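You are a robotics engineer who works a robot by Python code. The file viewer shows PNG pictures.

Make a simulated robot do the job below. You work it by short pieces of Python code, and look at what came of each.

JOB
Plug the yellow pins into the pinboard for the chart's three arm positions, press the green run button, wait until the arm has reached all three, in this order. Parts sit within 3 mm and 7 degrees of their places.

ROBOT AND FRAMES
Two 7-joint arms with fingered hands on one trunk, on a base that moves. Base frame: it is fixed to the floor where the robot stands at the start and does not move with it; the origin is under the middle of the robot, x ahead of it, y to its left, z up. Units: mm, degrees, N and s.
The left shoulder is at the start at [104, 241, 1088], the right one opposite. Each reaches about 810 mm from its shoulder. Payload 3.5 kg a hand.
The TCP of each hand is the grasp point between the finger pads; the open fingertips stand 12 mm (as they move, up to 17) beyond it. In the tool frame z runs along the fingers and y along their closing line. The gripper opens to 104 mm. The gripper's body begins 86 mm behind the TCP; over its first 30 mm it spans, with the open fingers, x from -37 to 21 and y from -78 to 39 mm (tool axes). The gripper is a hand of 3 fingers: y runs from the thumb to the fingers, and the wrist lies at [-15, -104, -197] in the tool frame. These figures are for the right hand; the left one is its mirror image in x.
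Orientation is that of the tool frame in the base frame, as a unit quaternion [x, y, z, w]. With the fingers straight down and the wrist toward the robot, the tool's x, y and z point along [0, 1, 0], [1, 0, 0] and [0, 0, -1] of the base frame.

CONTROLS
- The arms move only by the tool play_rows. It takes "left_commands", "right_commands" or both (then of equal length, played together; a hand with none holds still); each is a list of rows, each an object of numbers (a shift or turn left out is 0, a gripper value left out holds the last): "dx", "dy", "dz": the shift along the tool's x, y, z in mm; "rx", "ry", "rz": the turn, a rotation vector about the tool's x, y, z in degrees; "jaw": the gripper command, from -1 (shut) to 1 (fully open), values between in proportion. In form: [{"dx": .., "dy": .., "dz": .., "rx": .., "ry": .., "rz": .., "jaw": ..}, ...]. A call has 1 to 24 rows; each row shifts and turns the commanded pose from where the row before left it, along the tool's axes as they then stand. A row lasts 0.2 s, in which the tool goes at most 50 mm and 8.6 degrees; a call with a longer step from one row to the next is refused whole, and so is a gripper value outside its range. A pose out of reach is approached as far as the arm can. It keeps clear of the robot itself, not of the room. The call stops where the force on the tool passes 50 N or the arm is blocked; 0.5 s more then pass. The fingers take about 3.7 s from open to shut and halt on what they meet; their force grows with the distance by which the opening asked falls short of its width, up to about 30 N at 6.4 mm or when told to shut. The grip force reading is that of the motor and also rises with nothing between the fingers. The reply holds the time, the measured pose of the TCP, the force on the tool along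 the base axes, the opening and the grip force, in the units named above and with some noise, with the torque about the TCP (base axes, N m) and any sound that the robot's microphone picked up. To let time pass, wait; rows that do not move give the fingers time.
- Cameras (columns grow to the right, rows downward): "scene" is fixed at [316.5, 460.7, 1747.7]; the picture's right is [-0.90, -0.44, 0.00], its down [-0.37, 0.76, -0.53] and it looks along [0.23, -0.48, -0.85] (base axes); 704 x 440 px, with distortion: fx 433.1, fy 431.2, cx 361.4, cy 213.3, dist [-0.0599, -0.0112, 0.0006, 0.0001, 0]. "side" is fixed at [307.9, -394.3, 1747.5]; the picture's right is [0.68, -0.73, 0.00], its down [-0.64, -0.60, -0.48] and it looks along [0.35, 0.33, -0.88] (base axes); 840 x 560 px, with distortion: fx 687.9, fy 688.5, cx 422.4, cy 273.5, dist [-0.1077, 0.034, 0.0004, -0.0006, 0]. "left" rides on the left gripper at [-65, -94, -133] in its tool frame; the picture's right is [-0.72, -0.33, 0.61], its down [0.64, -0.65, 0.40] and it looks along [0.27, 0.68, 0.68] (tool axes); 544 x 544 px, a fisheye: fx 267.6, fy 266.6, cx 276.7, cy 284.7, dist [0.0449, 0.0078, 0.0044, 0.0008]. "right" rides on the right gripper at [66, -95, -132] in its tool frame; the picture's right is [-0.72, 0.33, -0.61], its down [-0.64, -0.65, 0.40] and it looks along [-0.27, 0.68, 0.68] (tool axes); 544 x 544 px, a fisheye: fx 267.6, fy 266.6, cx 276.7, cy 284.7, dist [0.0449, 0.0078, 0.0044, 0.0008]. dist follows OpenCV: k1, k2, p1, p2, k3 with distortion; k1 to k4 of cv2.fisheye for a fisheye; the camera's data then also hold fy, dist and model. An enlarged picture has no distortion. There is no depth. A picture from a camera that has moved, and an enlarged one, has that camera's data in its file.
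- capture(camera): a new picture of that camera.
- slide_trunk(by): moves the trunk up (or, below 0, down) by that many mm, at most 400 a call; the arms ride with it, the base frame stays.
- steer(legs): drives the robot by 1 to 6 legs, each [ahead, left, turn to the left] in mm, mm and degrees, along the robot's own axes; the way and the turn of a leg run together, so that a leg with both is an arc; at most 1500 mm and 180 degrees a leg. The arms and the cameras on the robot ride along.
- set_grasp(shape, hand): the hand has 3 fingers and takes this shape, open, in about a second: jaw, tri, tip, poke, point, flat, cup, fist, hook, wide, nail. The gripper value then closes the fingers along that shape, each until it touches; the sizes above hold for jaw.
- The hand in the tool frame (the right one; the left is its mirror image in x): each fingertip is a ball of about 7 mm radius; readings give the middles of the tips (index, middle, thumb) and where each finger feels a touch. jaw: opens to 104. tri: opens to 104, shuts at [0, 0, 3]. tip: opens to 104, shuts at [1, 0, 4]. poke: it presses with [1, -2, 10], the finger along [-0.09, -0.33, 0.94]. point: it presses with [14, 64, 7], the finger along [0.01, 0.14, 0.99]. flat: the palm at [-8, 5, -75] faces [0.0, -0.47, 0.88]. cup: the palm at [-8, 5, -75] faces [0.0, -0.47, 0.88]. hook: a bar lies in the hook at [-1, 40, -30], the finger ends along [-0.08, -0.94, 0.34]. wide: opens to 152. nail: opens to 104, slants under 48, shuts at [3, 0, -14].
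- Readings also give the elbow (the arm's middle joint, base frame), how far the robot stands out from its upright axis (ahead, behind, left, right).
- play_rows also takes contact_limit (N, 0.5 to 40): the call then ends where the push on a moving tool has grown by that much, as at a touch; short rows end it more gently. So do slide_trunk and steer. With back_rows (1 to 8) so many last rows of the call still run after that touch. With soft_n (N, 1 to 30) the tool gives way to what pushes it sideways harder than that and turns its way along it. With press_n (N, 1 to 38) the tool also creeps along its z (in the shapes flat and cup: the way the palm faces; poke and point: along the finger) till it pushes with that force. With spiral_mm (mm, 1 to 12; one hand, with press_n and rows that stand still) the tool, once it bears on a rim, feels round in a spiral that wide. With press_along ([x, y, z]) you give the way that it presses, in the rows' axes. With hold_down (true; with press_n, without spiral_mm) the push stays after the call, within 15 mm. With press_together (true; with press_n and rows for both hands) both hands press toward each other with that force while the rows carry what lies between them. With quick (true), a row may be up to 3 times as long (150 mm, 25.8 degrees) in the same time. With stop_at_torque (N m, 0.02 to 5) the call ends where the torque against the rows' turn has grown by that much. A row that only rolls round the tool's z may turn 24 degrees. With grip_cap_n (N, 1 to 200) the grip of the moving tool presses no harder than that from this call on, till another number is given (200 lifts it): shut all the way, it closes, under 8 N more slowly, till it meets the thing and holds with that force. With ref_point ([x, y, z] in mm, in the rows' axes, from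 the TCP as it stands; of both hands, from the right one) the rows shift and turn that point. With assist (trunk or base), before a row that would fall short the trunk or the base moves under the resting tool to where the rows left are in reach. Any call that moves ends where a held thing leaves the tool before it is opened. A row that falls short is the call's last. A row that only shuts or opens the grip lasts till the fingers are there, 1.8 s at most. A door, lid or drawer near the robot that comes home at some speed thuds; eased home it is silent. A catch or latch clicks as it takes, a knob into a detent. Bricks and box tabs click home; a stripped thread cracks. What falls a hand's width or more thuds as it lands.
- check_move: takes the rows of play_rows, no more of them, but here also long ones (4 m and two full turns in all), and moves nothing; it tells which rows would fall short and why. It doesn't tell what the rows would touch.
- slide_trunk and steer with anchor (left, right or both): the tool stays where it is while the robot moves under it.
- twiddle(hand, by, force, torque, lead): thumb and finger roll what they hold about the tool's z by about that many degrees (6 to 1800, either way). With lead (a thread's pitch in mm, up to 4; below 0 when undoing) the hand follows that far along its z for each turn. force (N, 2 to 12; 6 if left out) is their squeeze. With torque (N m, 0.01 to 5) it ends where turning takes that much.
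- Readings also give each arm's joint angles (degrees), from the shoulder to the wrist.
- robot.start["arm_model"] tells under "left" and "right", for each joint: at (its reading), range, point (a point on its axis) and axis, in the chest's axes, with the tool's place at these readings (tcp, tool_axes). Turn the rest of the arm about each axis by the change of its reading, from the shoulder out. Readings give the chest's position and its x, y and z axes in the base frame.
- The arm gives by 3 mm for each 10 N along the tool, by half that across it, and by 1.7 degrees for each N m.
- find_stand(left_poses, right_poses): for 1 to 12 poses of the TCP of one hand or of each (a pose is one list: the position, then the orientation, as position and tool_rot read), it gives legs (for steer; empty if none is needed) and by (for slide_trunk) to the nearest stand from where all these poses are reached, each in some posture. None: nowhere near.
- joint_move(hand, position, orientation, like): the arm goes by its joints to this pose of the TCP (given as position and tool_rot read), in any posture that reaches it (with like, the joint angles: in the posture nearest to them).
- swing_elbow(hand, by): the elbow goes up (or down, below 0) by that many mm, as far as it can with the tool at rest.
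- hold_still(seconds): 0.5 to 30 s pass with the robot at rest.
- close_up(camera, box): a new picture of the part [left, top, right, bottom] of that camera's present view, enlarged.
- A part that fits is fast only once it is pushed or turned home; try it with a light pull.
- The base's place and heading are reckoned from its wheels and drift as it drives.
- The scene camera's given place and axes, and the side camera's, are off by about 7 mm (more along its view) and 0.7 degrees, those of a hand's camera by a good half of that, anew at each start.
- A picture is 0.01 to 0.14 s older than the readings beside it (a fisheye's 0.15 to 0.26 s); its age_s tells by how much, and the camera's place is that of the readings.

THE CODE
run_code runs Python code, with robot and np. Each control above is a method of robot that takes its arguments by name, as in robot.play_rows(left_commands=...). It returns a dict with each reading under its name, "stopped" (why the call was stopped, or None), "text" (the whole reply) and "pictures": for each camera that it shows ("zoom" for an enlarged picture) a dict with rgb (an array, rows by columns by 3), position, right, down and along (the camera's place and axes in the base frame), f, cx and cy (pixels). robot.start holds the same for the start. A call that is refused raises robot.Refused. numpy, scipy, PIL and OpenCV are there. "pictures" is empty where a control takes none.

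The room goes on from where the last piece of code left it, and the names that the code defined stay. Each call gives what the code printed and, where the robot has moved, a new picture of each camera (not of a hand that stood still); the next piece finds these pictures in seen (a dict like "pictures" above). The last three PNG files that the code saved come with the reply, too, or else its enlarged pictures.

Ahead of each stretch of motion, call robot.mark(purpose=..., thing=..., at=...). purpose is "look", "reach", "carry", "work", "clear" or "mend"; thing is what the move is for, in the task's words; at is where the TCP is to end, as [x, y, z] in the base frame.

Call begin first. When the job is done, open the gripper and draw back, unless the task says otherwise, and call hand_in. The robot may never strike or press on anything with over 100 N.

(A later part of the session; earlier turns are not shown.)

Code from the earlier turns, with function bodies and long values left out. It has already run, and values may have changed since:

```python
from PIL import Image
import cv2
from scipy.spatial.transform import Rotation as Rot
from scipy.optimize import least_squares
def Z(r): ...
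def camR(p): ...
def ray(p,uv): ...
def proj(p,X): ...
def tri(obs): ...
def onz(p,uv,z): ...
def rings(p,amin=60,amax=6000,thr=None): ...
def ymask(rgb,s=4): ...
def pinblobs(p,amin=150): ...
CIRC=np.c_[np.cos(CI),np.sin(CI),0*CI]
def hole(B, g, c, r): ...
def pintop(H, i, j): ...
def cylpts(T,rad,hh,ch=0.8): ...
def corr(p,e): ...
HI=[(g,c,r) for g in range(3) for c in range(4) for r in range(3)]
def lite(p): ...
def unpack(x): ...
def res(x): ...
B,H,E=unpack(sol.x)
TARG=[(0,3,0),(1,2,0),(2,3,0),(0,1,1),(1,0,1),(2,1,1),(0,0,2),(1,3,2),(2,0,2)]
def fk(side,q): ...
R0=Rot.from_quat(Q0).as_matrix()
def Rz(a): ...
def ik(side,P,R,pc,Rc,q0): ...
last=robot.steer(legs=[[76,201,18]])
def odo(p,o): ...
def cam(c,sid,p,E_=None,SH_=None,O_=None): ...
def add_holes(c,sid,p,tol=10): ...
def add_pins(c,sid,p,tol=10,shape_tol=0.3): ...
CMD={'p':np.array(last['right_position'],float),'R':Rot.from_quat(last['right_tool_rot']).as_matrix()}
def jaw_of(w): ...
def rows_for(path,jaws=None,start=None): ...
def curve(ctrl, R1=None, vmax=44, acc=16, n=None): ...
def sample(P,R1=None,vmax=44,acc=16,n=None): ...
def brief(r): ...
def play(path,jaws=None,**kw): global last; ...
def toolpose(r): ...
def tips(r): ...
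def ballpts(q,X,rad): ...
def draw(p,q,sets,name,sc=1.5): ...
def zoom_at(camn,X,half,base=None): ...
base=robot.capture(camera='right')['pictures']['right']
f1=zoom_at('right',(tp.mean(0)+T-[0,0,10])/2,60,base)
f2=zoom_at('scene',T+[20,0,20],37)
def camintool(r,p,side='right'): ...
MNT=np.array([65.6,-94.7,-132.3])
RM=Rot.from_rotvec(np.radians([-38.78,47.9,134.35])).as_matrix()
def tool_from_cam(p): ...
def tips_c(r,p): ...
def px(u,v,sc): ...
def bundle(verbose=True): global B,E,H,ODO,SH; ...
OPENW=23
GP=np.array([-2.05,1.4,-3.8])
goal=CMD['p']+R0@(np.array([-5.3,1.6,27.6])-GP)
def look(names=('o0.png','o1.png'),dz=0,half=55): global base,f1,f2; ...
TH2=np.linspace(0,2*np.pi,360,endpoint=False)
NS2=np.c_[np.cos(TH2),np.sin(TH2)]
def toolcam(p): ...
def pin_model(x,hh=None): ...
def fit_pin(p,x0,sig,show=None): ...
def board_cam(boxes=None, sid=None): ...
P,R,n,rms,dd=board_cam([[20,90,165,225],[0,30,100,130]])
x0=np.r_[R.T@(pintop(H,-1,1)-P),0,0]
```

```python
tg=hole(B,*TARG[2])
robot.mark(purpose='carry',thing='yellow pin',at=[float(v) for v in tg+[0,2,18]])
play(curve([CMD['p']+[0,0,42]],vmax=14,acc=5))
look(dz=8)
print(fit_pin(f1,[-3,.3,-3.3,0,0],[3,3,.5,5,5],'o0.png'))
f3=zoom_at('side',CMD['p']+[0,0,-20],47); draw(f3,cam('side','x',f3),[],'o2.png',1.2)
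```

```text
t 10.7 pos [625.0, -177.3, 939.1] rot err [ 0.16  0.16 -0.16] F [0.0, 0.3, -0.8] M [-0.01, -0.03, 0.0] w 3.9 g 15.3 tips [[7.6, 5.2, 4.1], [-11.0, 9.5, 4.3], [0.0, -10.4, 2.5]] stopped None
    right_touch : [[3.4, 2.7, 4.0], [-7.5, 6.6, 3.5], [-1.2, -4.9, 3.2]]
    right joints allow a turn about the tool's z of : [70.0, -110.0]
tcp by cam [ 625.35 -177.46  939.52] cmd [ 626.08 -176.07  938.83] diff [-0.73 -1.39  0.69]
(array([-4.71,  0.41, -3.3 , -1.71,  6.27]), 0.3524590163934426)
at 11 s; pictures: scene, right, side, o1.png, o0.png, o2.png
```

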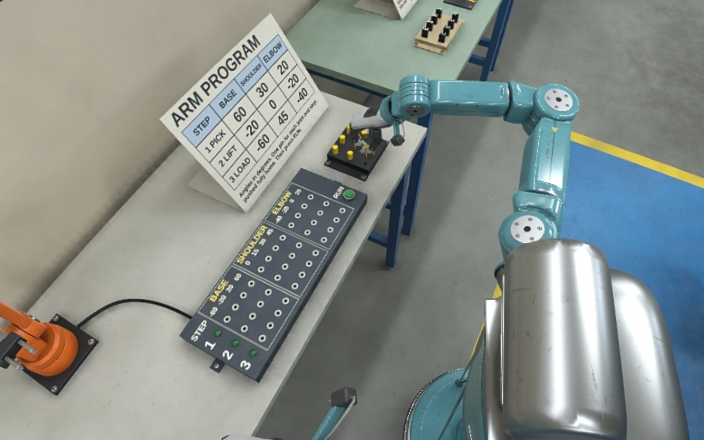

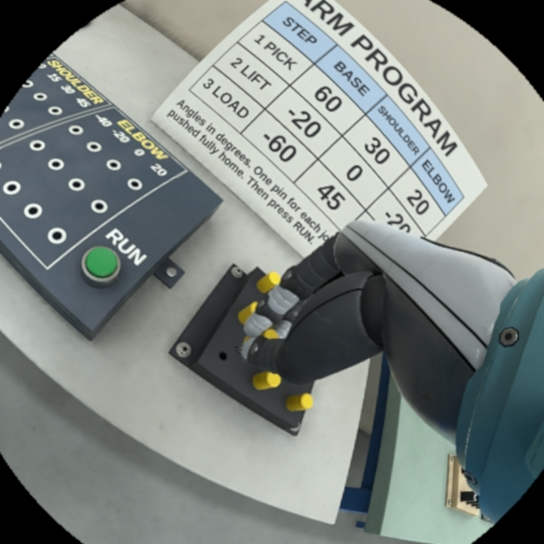

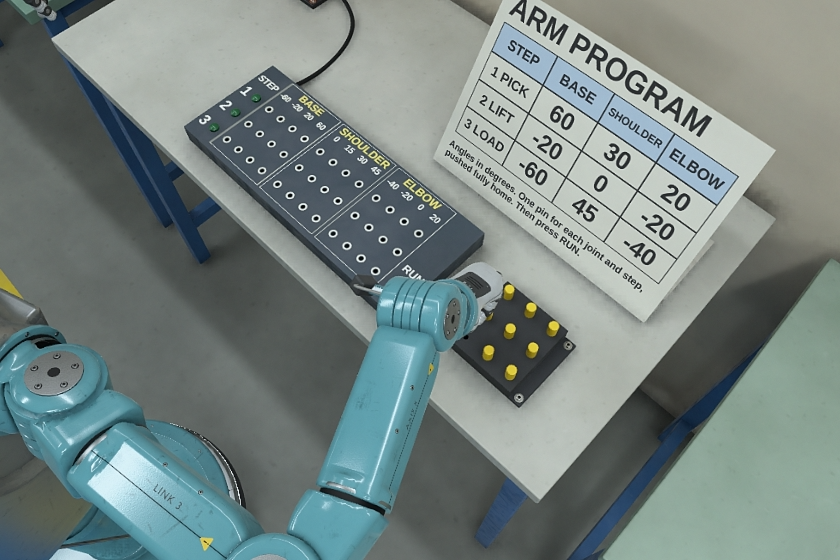

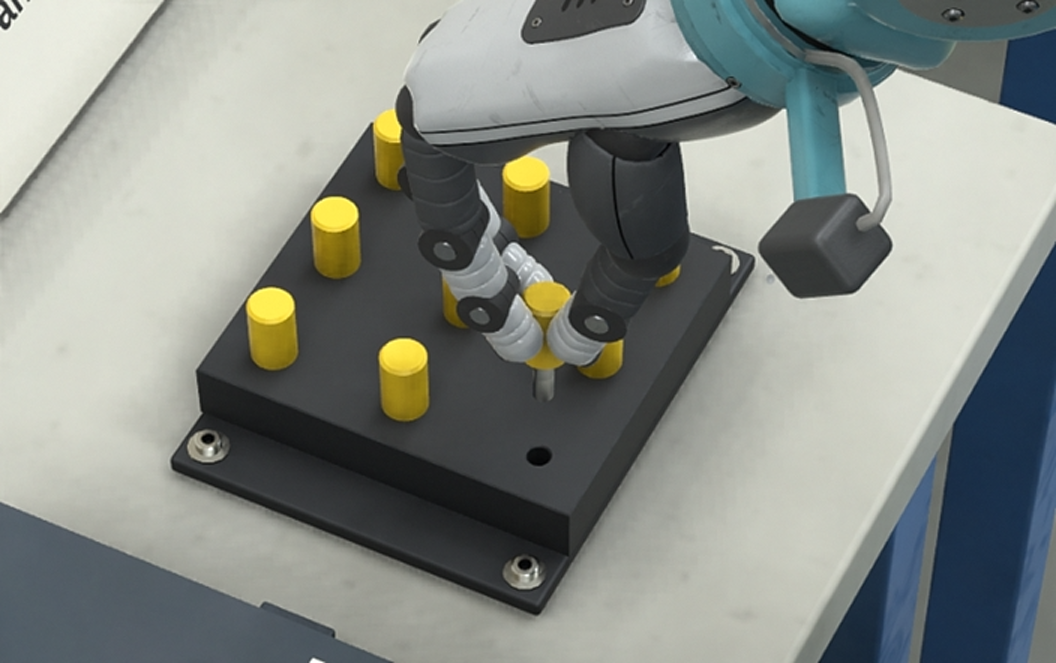

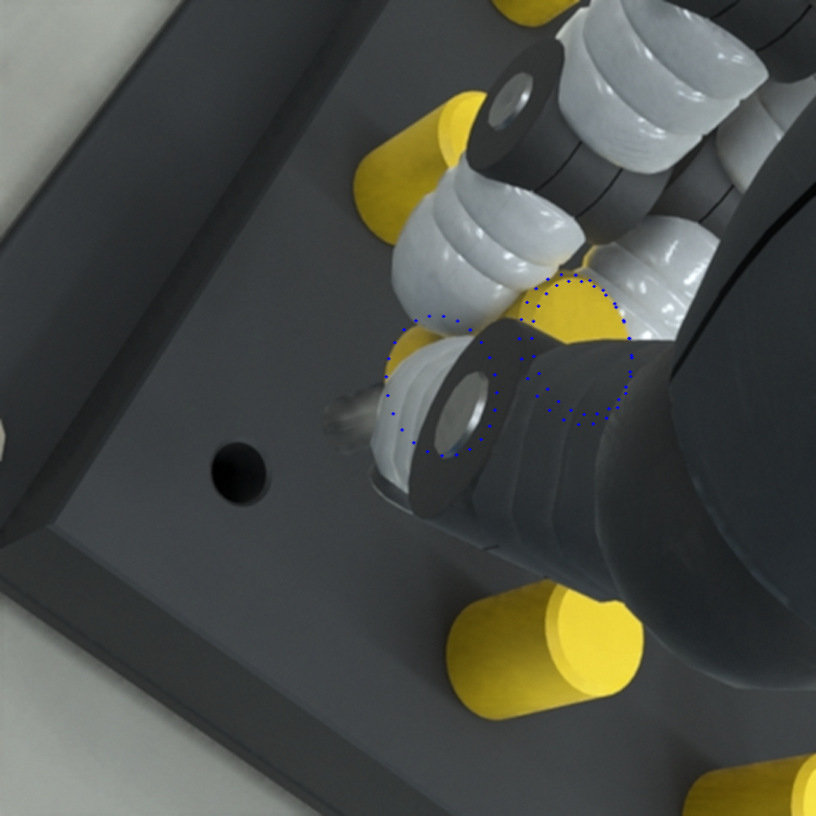

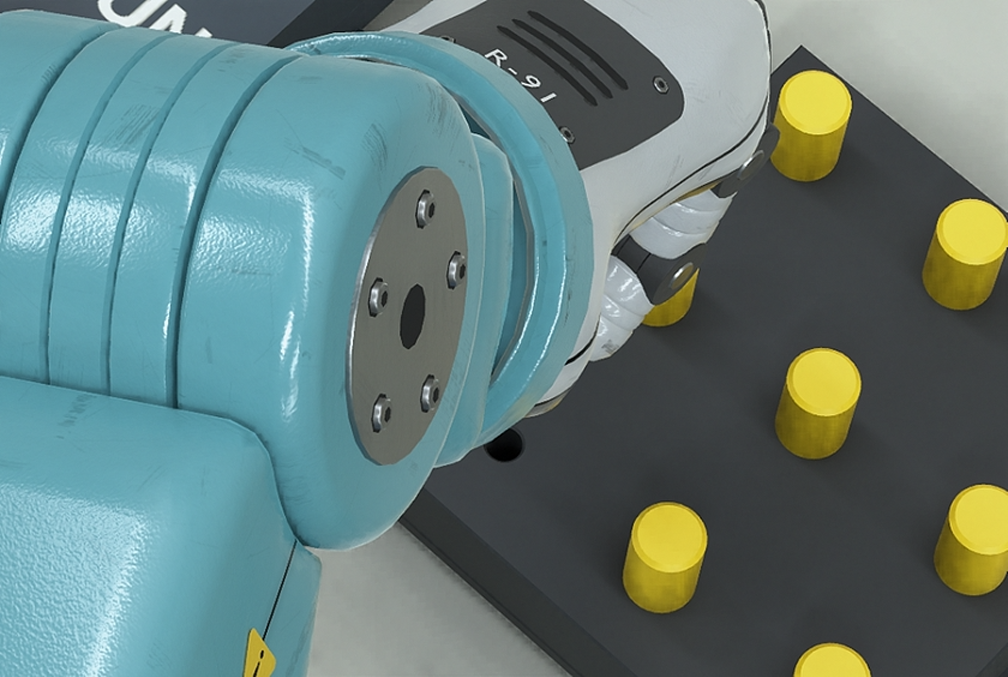

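```python
def crop(p,uv,half,sc):
    # a magnified crop as a camera of its own
    u0,v0=uv[0]-half,uv[1]-half; n=int(2*half*sc)
    M=np.array([[sc,0,-u0*sc],[0,sc,-v0*sc]],float)
    q=dict(p); q['rgb']=cv2.warpAffine(p['rgb'],M,(n,n),flags=cv2.INTER_CUBIC); q['f']=p['f']*sc; q['cx']=(p['cx']-u0)*sc; q['cy']=(p['cy']-v0)*sc
    return q
def view_at(camn,X,mm=28,n=600):
    b=robot.capture(camera=camn)['pictures'][camn]
    f=zoom_at(camn,X,{'right':48,'left':45,'scene':36,'side':46}[camn],b); q=cam(camn,'1l' if camn=='left' else 'x',f)
    # turn the virtual camera to look straight at X with world-up upward
    a=X-q['position']; D=np.linalg.norm(a); a/=D; r=np.cross(a,[0,0,1.]); r/=np.linalg.norm(r); d=np.cross(a,r)
    v={'position':q['position'],'right':r,'down':d,'along':a,'f':n/2/mm*D,'cx':n/2,'cy':n/2}
    K=lambda p:np.array([[p['f'],0,p['cx']],[0,p['f'],p['cy']],[0,0,1]])
    Hm=K(v)@camR(v)@np.linalg.inv(camR(q))@np.linalg.inv(K(q))
    v['rgb']=cv2.warpPerspective(f['rgb'],Hm,(n,n),flags=cv2.INTER_CUBIC); return v
def sheet(vs,name,sets=None,gamma=0.7):
    ims=[]
    for i,v in enumerate(vs):
        im=(255*(v['rgb']/255.)**gamma).astype(np.uint8)
        for X,col in (sets[i] if sets else []):
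            for a,b in proj(v,X): cv2.circle(im,(int(a*16),int(b*16)),14,col,-1,cv2.LINE_AA,4)
        ims.append(im)
    Image.fromarray(np.hstack(ims)).save(name)
P,R=tool_from_cam(base); Xc=P+R@[-2,1,16]
vs=[view_at(c,Xc) for c in('right','scene','left')]
for i,v in enumerate(vs): sheet([v],f'o{i}.png')
```

```text
Traceback (most recent call last):
  File "code22", line 26, in <module>
    vs=[view_at(c,Xc) for c in('right','scene','left')]
        ~~~~~~~^^^^^^
  File "code22", line 10, in view_at
    f=zoom_at(camn,X,{'right':48,'left':45,'scene':36,'side':46}[camn],b); q=cam(camn,'1l' if camn=='left' else 'x',f)
  File "code13", line 17, in zoom_at
    return Z(robot.close_up(camera=camn,box=[int(max(0,u-hx)),int(max(0,v-half)),int(min(w,u+hx)),int(min(h,v+half))]))
             ~~~~~~~~~~~~~~^^^^^^^^^^^^^^^^^^^^^^^^^^^^^^^^^^^^^^^^^^^^^^^^^^^^^^^^^^^^^^^^^^^^^^^^^^^^^^^^^^^^^^^^^^^
Refused: 649 is not a number from 0 to 544
at 11 s; pictures: 072_zoom.png, 074_zoom.png
```

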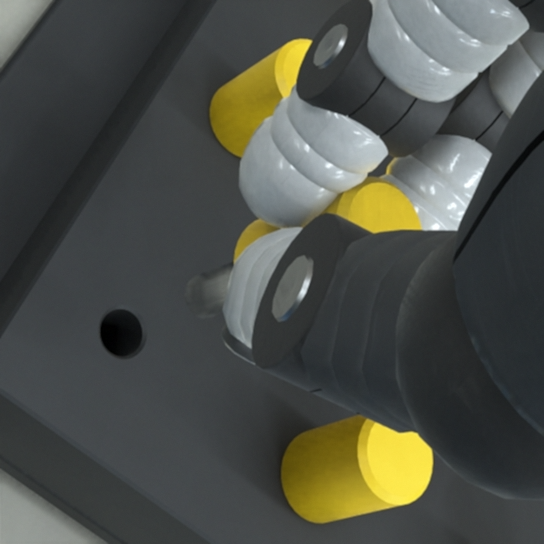

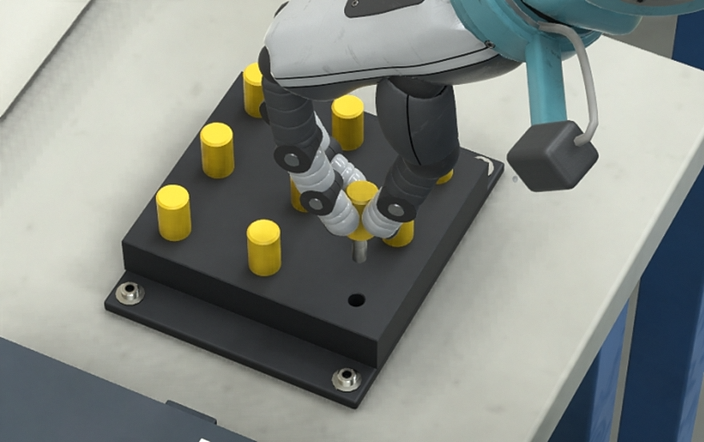

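```python
vs=[view_at(c,Xc,n=700) for c in('right','scene')]
for i,v in enumerate(vs): sheet([v],f'o{i}.png')
```

```text
at 11 s; pictures: o0.png, o1.png
```

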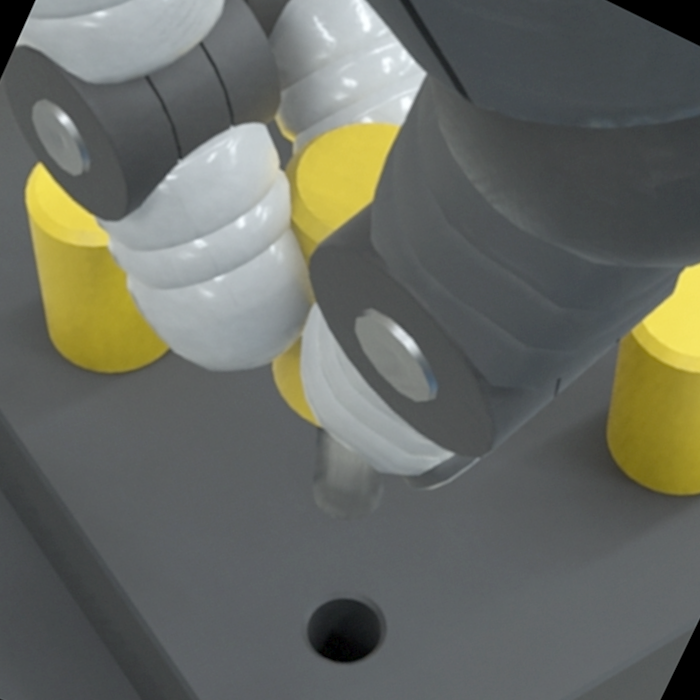

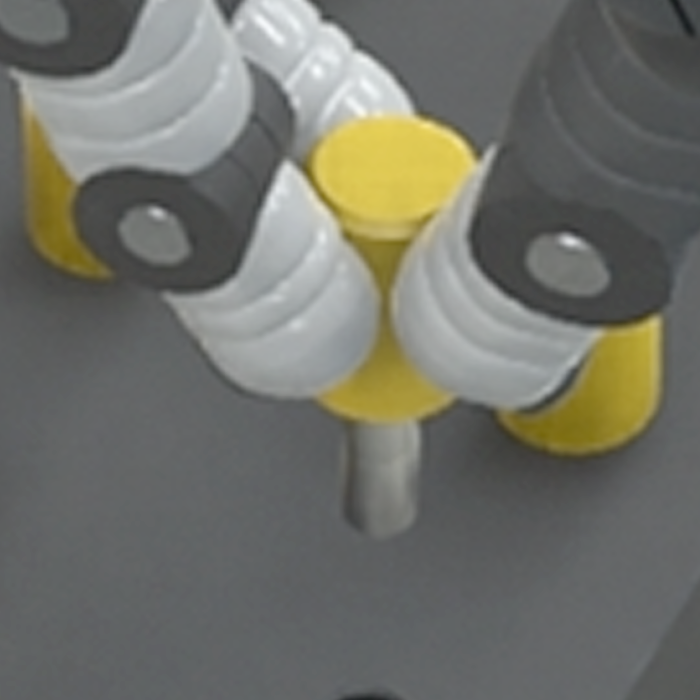

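```python
OFF=np.array([-2,-1,-1.3])  # fitted world minus commanded
LS=17.0
def pin_tip(x): return np.array(x[:3])+pin_model(np.array(x,float))[1]@[0,0,H[7]+LS]
def pose_for(x,Xtip):
    Rt=R0@pin_model(np.array(x,float))[1].T
    return Xtip-Rt@pin_tip(x)-OFF,Rt
xp=np.array([-4.3,.5,-3.3,-.5,4.5])
tg=hole(B,*TARG[0]); g,Rt=pose_for(xp,tg+[0,0,9])
robot.mark(purpose='carry',thing='yellow pin',at=[float(v) for v in g-[0,0,9+LS]])
p0=CMD['p']; path=curve([p0+(g-p0)*.1+[0,0,25],g+[0,0,40],g],Rt)
print(len(path),robot.check_move(right_commands=rows_for(path))['text'])
play(path)
Xc=tg+[0,0,22]
vs=[view_at(c,Xc,n=700) for c in('right','scene','left','side')]
sheet(vs[:1],'o0.png');sheet(vs[1:3],'o1.png');sheet(vs[3:],'o2.png')
```

```text
13 every row is in reach
right fingertips at the last pose, as now bent (base frame): [[708.0, 245.0, 927.0], [713.0, 227.0, 928.0], [693.0, 239.0, 929.0]]
t 13.7 pos [703.9, 236.6, 931.5] rot err [-4.3   0.57 -0.08] F [-0.3, -0.5, 0.2] M [0.01, -0.01, 0.03] w 3.8 g 14.9 tips [[6.4, 4.5, 4.1], [-11.0, 9.5, 4.3], [0.0, -10.4, 2.5]] stopped None
    right_touch : [[1.7, 4.9, 4.7], [-7.5, 5.8, 3.7], [-1.2, -5.0, 3.1]]
    right joints allow a turn about the tool's z of : [80.0, -120.0]
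at 14 s; pictures: scene, right, side, o0.png, o1.png, o2.png
```

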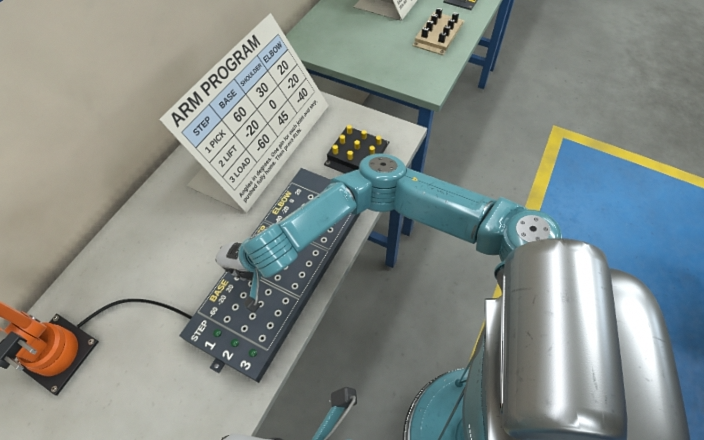

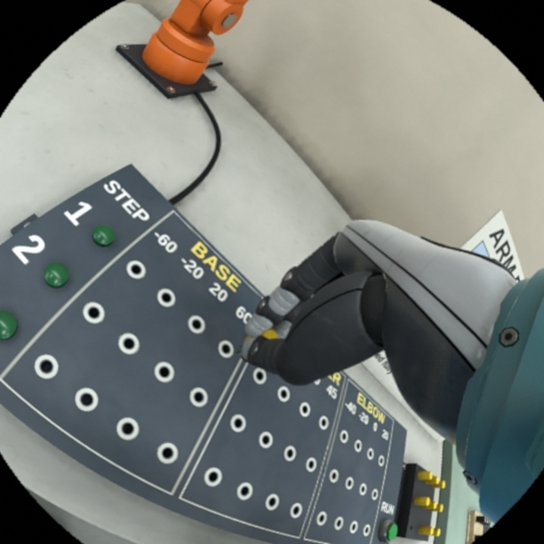

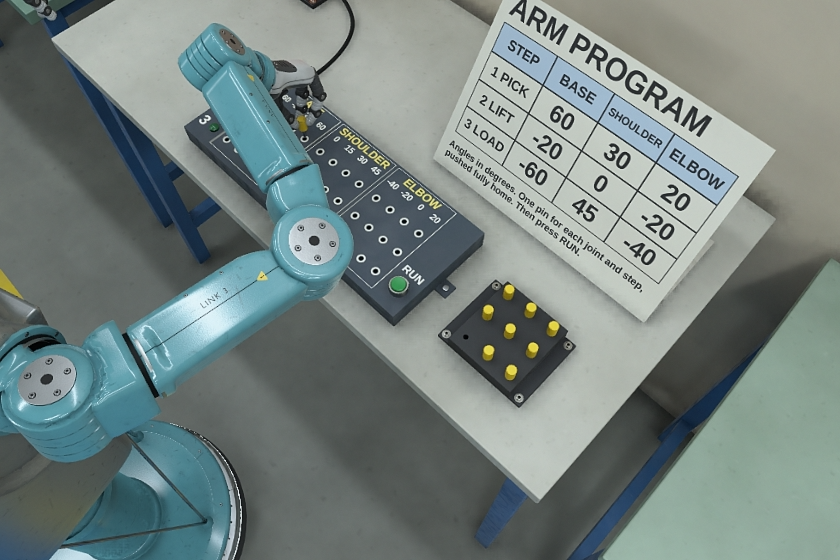

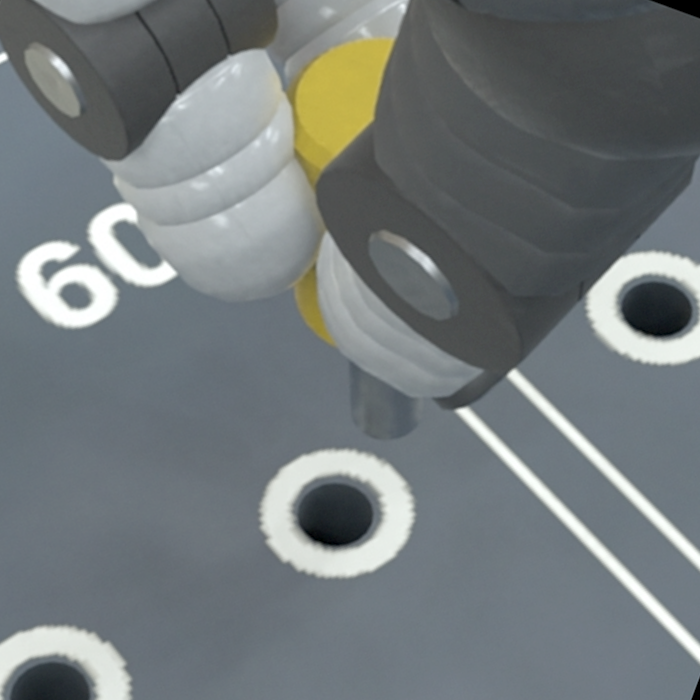

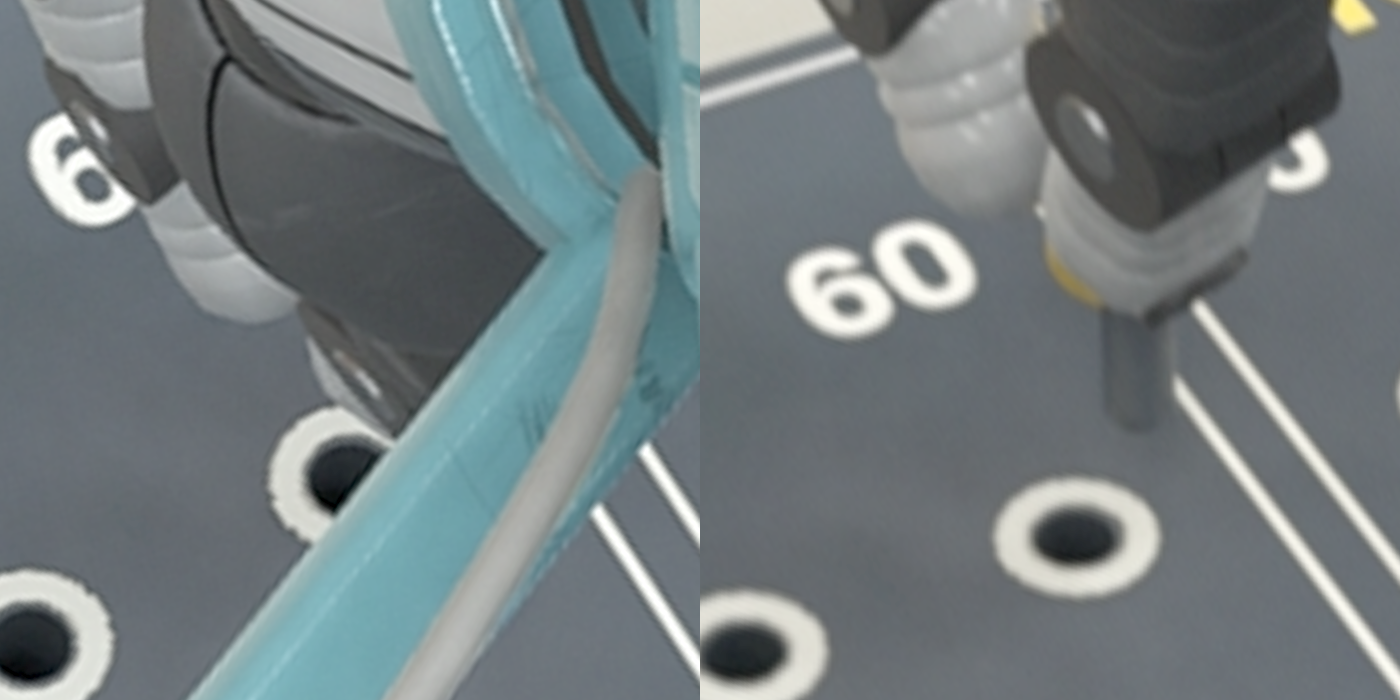

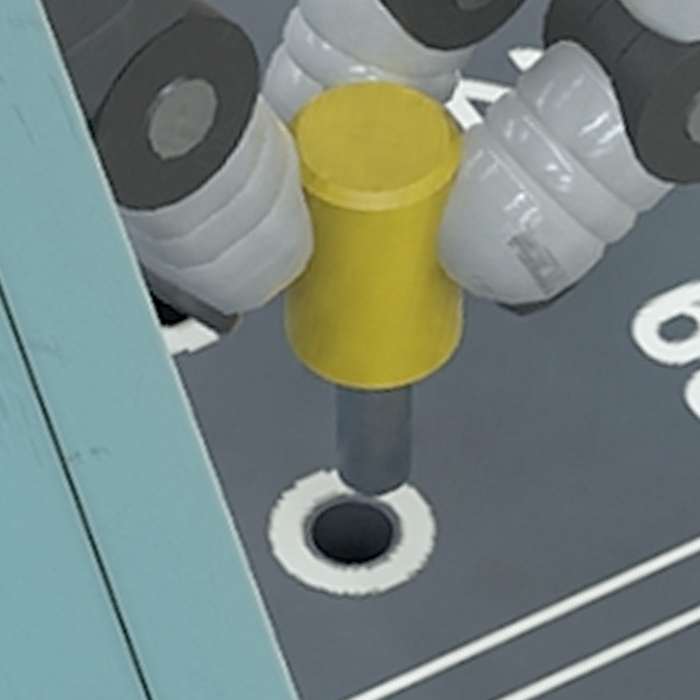

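```python
def local(v,X,uv):
    q=dict(v); d=np.array(uv)-proj(v,X)[0]; q['cx']=v['cx']+d[0]; q['cy']=v['cy']+d[1]; return q
def ring_near(v,X):
    r=rings(v,amax=60000,amin=3000)
    if len(r)==0: return None
    u=proj(v,X)[0]; n=np.linalg.norm(r[:,:2]-u,axis=1).argmin(); return r[n,:2]
print([ring_near(v,tg) for v in vs],[proj(v,tg)[0] for v in vs])
vr=local(vs[0],tg,(337.5,513)); vl=local(vs[2],tg,(377,537)); vd=local(vs[3],tg,(352.5,531.5))
tipw,e=tri([(vr,(386,411)),(vl,(437,409)),(vd,(374,468))]); print('tip',tipw-tg,e)
topw,e=tri([(vr,(384,111)),(vd,(377,146))]); print('top',topw-tg,e, 'len',np.linalg.norm(topw-tipw))
P,R,n,rms,dd=board_cam([[110,250,245,385],[100,350,250,500],[200,385,340,525]]); print(P,n,rms,dd,'minus cmd',P-CMD['p'],np.degrees(Rot.from_matrix(R@CMD['R'].T).as_rotvec()))
print('tip in tool',R.T@(tipw-P),'top in tool',R.T@(topw-P))
sheet(vs[:1],'o0.png')
```

```text
[array([337.02, 512.89]), None, array([376.82, 537.16]), None] [array([350. , 501.4]), array([350.  , 474.89]), array([350.  , 546.44]), array([350.  , 528.91])]
tip [-0.98 -4.65 12.95] [0.4, 0.4, 0.1]
top [-0.33 -3.6  49.67] [0.4, 0.4] len 36.74181961320669
[700.75 235.12 932.33] 31 0.06924559902776048 [-1.05 -0.71  2.17] minus cmd [-2.38 -4.76  2.12] [ 0.08 -0.07 -0.24]
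tip in tool [-2.27  0.21 34.47] top in tool [-4.06  0.57 -2.22]
at 14 s; pictures: o0.png
```

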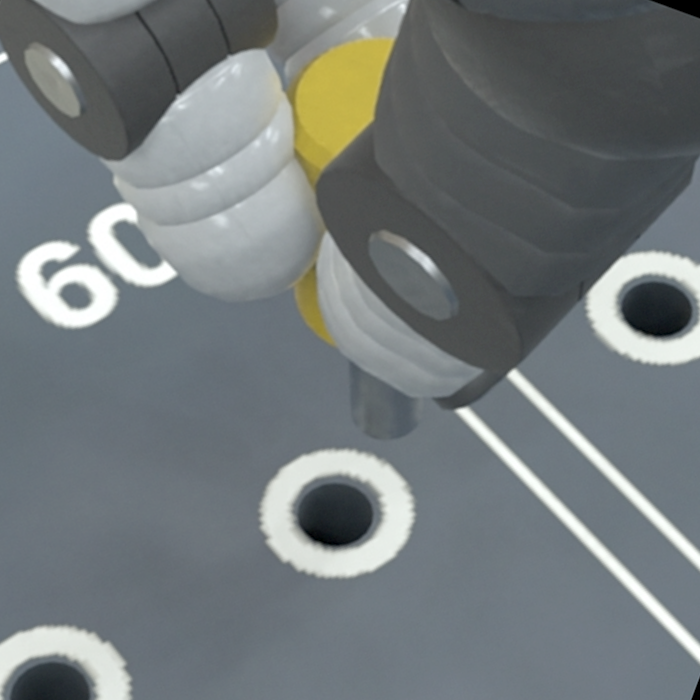

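```python
LS=16.2
tipT=R.T@(tipw-P)
def pose_move_tip(tipT,dX,drot=(0,0,0)):
    Rn=Rot.from_rotvec(np.radians(drot)).as_matrix()@CMD['R']
    return CMD['p']+CMD['R']@tipT+np.array(dX)-Rn@tipT,Rn
g,Rn=pose_move_tip(tipT,tg+[0,0,2.5]-tipw,(1.2,-0.8,0))
play(curve([g+[0,0,6],g],Rn,vmax=6,acc=4))
vs=[view_at(c,tg+[0,0,16],n=700) for c in('right','left','side')]
sheet(vs[:1],'o0.png');sheet(vs[1:],'o1.png')
P,R,n,rms,dd=board_cam([[110,250,245,385],[100,350,250,500],[200,385,340,525]]); print(P,n,rms,dd,'minus cmd',P-CMD['p'],np.degrees(Rot.from_matrix(R@CMD['R'].T).as_rotvec()))
print('tip vs hole',P+R@tipT-tg)
```

```text
t 14.6 pos [703.2, 241.7, 921.7] rot err [-3.24 -0.16 -0.16] F [0.2, 0.4, 0.7] M [-0.04, 0.0, -0.01] w 4.0 g 14.9 tips [[6.4, 4.5, 4.1], [-11.0, 9.5, 4.3], [0.0, -10.4, 2.5]] stopped None
    right_touch : [[1.9, 4.2, 5.0], [-8.5, 6.6, 3.7], [-1.5, -4.7, 3.2]]
    right joints allow a turn about the tool's z of : [90.0, -120.0]
[701.88 239.56 923.19] 23 0.0702510578762522 [ 1.   -1.88  2.98] minus cmd [-1.75 -4.25  3.33] [-0.07 -0.03 -0.22]
tip vs hole [0.61 0.41 3.72]
at 15 s; pictures: scene, right, side, o0.png, o1.png
```

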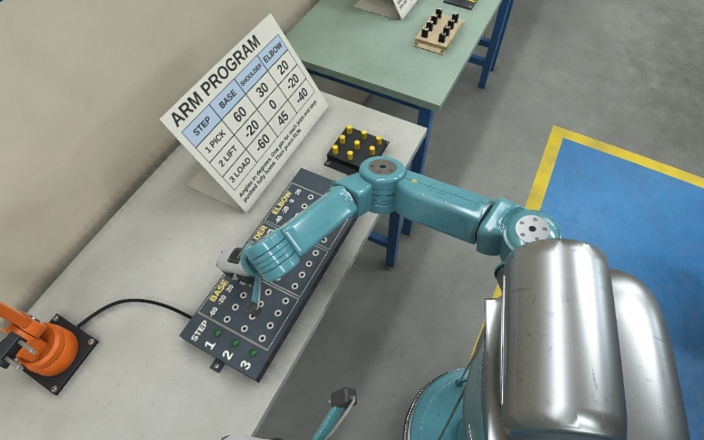

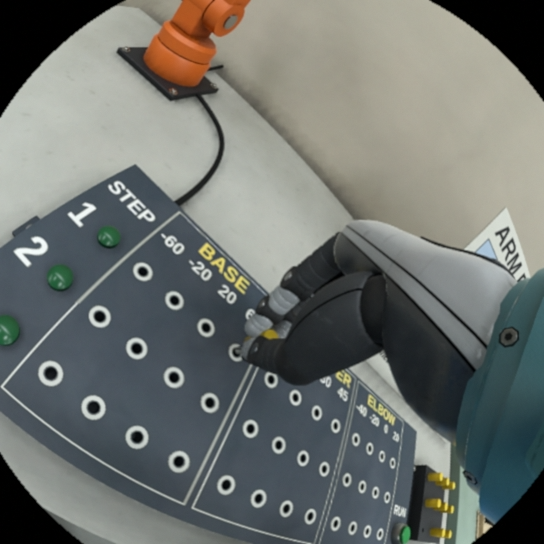

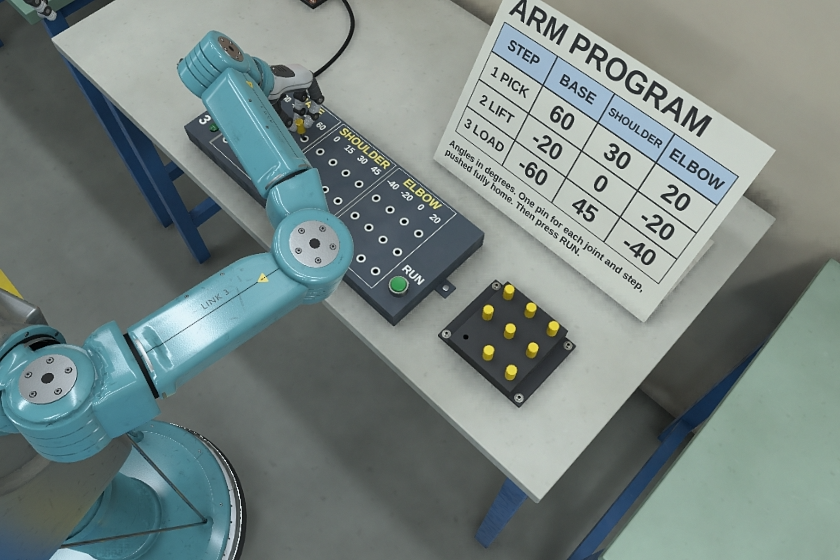

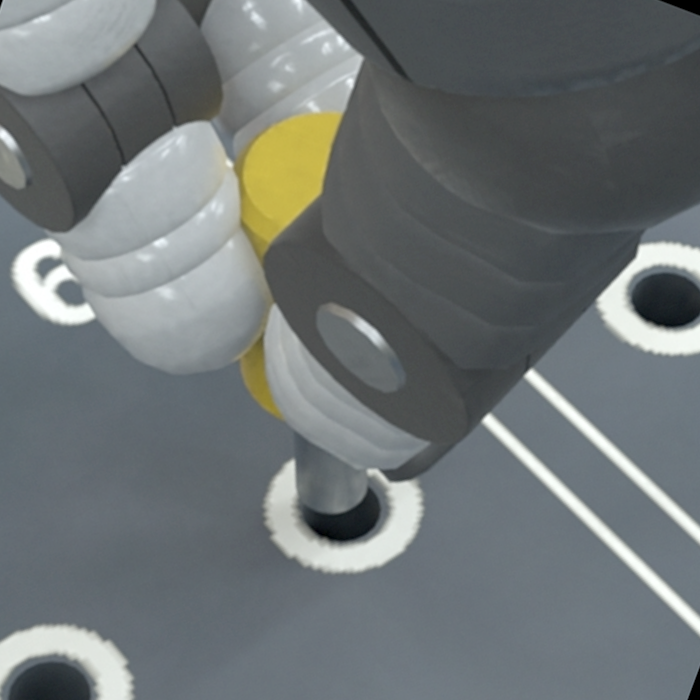

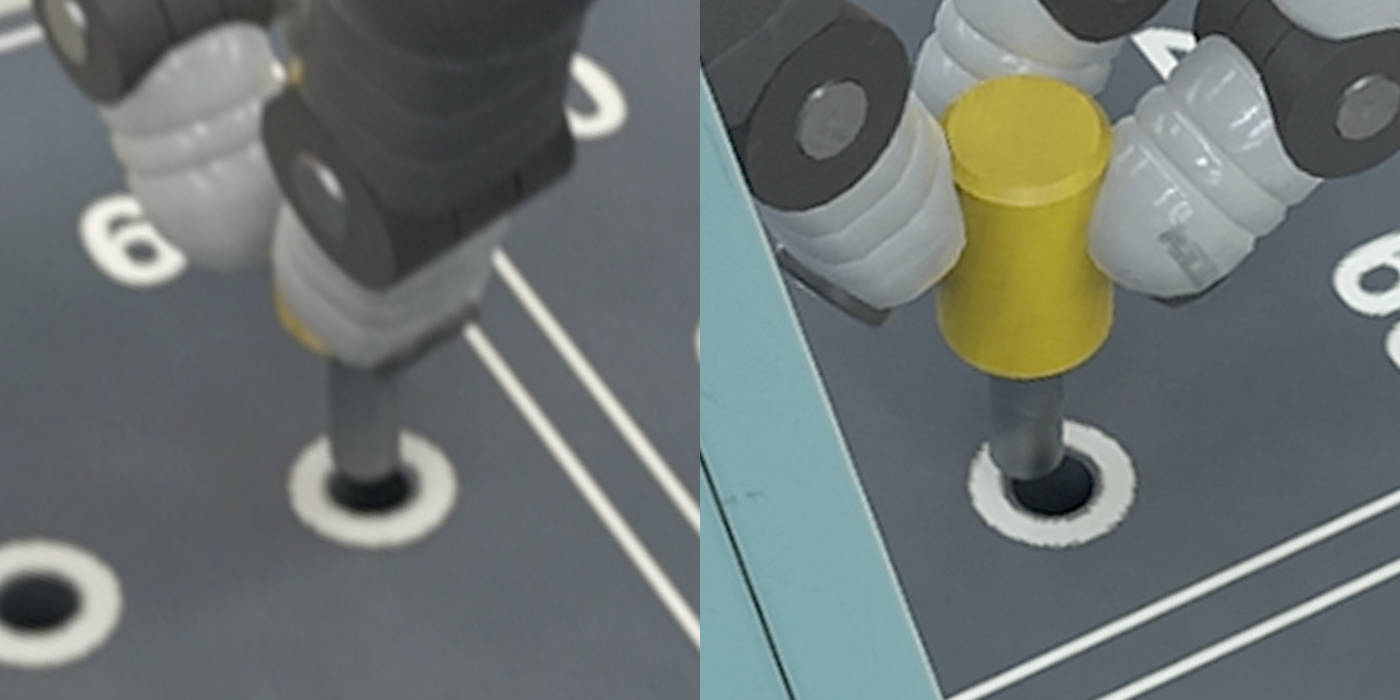

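```python
vs=[view_at(c,tg+[0,0,16],n=700) for c in('right','left','side')]
sheet(vs[:1],'o0.png');sheet(vs[1:],'o1.png')
P,R,n,rms,dd=board_cam([[110,250,245,385],[100,350,250,500],[200,385,340,525]]); print(P,n,rms,dd,'minus cmd',P-CMD['p'],np.degrees(Rot.from_matrix(R@CMD['R'].T).as_rotvec()))
print('tip vs hole',P+R@tipT-tg); print(last['text'])
```

```text
[701.88 239.56 923.19] 23 0.07030281565009877 [ 1.   -1.88  2.97] minus cmd [-1.75 -4.25  3.33] [-0.07 -0.03 -0.22]
tip vs hole [0.61 0.41 3.72]
clock: 14.6
left_position: [452.8, 502.4, 1102.5]
left_tool_rot: [0.58, 0.814, 0.0, 0.001]
left_wrist_force: [-0.4, -0.7, -0.6]
left_moment: [-0.02, 0.02, -0.01]
left_gripper_width: 103.7
left_finger_force: 0.0
left_shape: jaw
left_fingertips: [[-5.7, 58.1, 3.1], [12.3, 58.3, 3.5], [0.0, -59.0, 3.0]]
left_joint angles: [112.8, 34.2, -55.5, 115.6, 75.6, -115.1, 71.2]
left_elbow: [255.8, 696.2, 1149.5]
right_position: [703.2, 241.7, 921.7]
right_tool_rot: [0.708, 0.706, -0.019, 0.021]
right_wrist_force: [0.2, 0.4, 0.7]
right_moment: [-0.04, 0.0, -0.01]
right_gripper_width: 4.0
right_finger_force: 14.9
right_shape: jaw
right_fingertips: [[6.4, 4.5, 4.1], [-11.0, 9.5, 4.3], [0.0, -10.4, 2.5]]
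right_touch: [[1.9, 4.2, 5.0], [-8.5, 6.6, 3.7], [-1.5, -4.7, 3.2]]
right_joint angles: [92.5, 30.1, -68.5, 92.7, 43.3, -98.5, 69.2]
right_elbow: [514.9, -16.0, 1044.3]
right joints allow a turn about the tool's z of: [90.0, -120.0]
trunk travel left (down, up): [-186.0, 568.0]
robot x, y, heading: [42.5, 210.3, 19.1]
stands out: [684.0, 240.0, 463.0, 441.0]
chest position: [120.7, 236.2, 1093.8]
chest axes: [[0.9198, 0.314, -0.2353], [-0.3232, 0.9463, -0.0002], [0.2226, 0.0762, 0.9719]]
at 15 s; pictures: o0.png, o1.png
```

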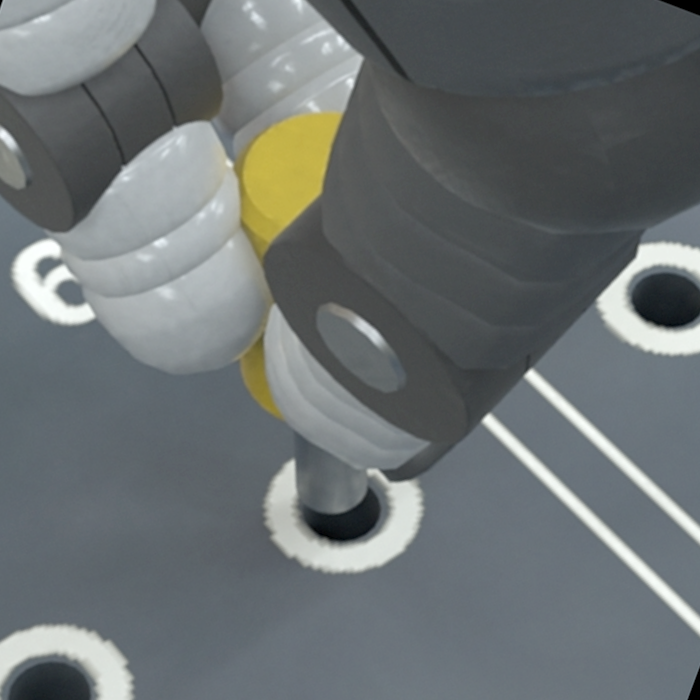

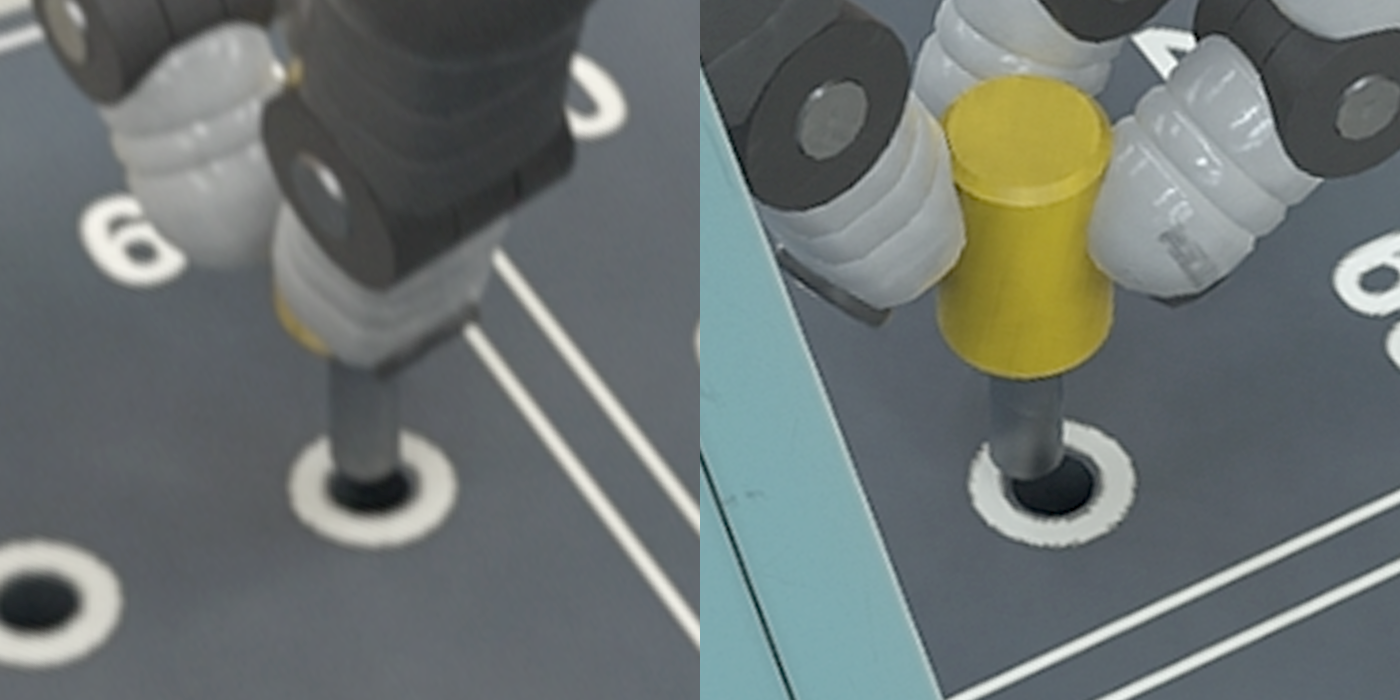

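```python
last=robot.hold_still(seconds=0.7); brief(last); print(last['chest position'],last['right_joint angles'])
vs=[view_at(c,tg+[0,0,16],n=700) for c in('right','left','side')]
sheet(vs[:1],'o0.png');sheet(vs[1:],'o1.png')
P,R,n,rms,dd=board_cam([[110,250,245,385],[100,350,250,500],[200,385,340,525]]); print(P,n,rms,dd,'minus cmd',P-CMD['p'],np.degrees(Rot.from_matrix(R@CMD['R'].T).as_rotvec()))
print('tip vs hole',P+R@tipT-tg)
```

```text
t 15.3 pos [703.2, 241.5, 921.7] rot err [-3.24 -0.16 -0.16] F [-0.1, 0.5, 1.2] M [0.0, -0.01, 0.02] w 4.0 g 14.1 tips [[6.4, 4.5, 4.1], [-11.0, 9.5, 4.3], [0.0, -10.4, 2.5]] stopped None
    left_mean force : [-0.12, -0.4, -0.23]
    right_mean force : [-0.15, 0.01, 0.1]
    right_touch : [[2.2, 3.6, 4.0], [-7.7, 6.8, 4.6], [-1.0, -5.3, 2.8]]
[120.7, 236.0, 1093.9] [92.5, 30.1, -68.5, 92.7, 43.3, -98.5, 69.2]
[700.55 240.78 921.41] 26 0.08001577311604771 [-0.33 -0.43  1.15] minus cmd [-3.07 -3.03  1.55] [-0.11  0.02 -0.2 ]
tip vs hole [-0.74  1.61  1.94]
at 15 s; pictures: scene, side, o0.png, o1.png
```

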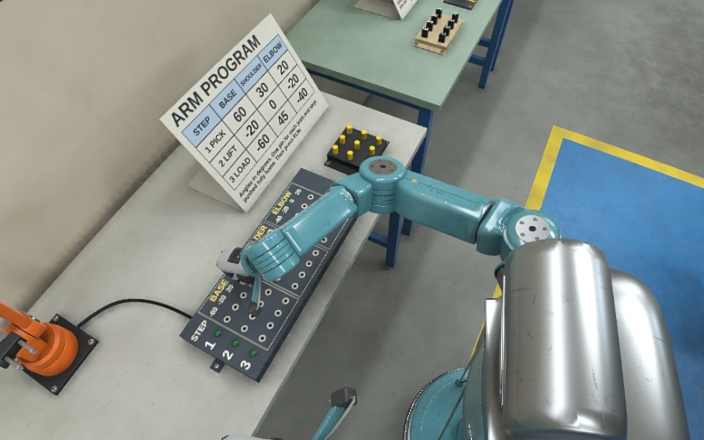

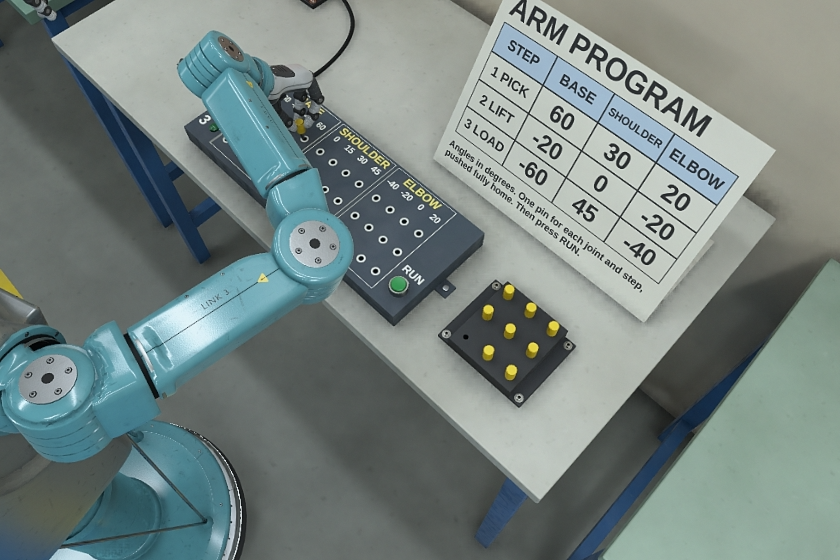

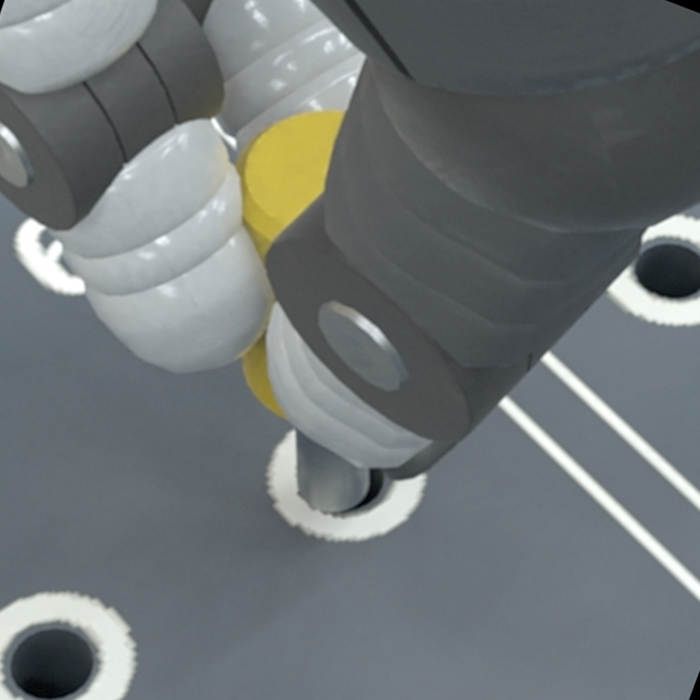

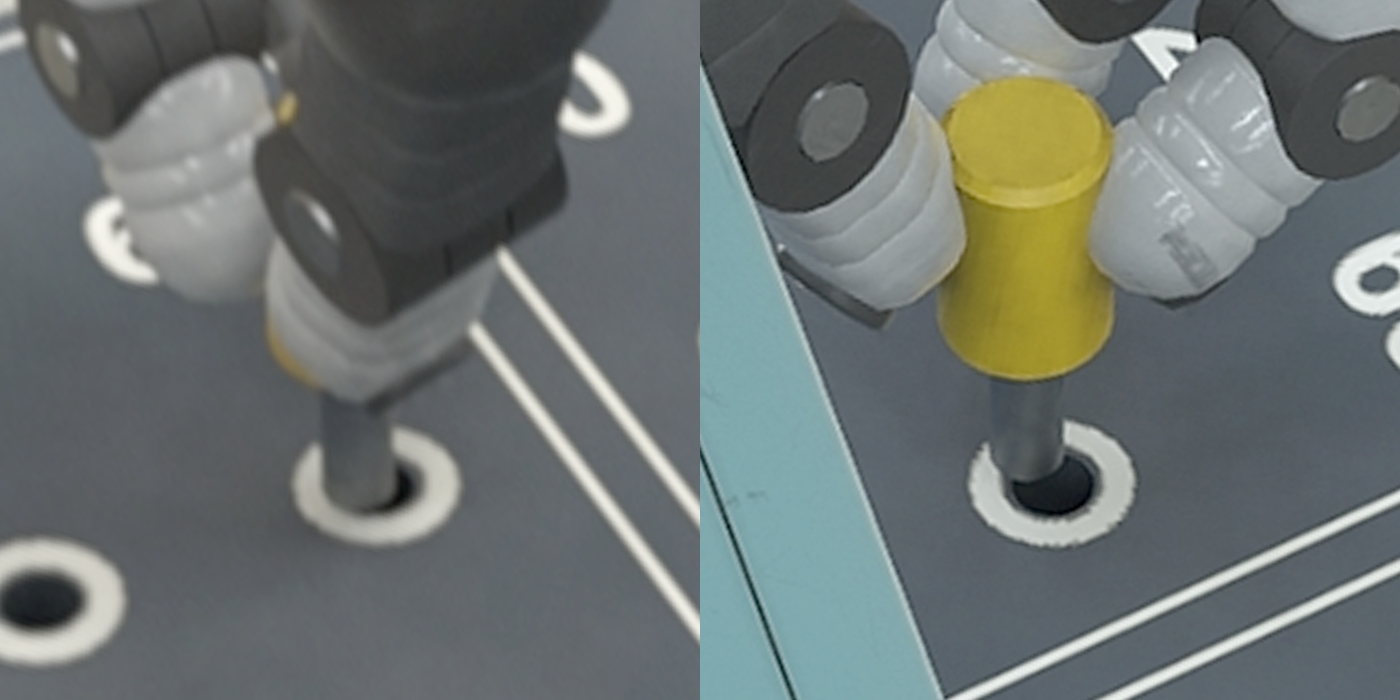

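```python
vr=local(vs[0],tg,(346.5,478.5)); vl=local(vs[1],tg,(377,486)); vd=local(vs[2],tg,(352.5,483))
tipw,e=tri([(vr,(335,484)),(vl,(358.5,485)),(vd,(327,453))]); print('tip',tipw-tg,e,'in tool',R.T@(tipw-P))
topw,e=tri([(vr,(333,183)),(vd,(328.5,143))]); print('top',topw-tg,e,'in tool',R.T@(topw-P))
def pin_world(top,ax,ls):
    a=np.cross(ax,[1,0,0.]);a/=np.linalg.norm(a);b=np.cross(ax,a); C=CIRC[:,:1]*a+CIRC[:,1:2]*b
    return np.r_[top+C*(H[6]-.8),top+.8*ax+C*H[6],top+H[7]*ax+C*H[6]],top+(H[7]+ls)*ax+C*3
ax=(tipw-topw)/np.linalg.norm(tipw-topw); print(ax,np.linalg.norm(tipw-topw)+.8-H[7])
hd,sh=pin_world(topw-.8*ax,ax,np.linalg.norm(tipw-topw)+.8-H[7])
st_=[(hd[::3],(0,0,255)),(sh[::3],(255,0,0)),((tg+CIRC*6.7)[::3],(0,160,0))]
sheet([vr],'o0.png',[st_]); sheet([vl,vd],'o1.png',[st_,st_])
```

```text
tip [-1.08  2.19  2.17] [0.1, 0.1, 0.0] in tool [-1.7  -0.13 34.21]
top [-0.99  2.18 39.44] [0.2, 0.2] in tool [-3.93  0.14 -3.  ]
[-0.  0. -1.] 16.733482441173347
at 15 s; pictures: o0.png, o1.png
```

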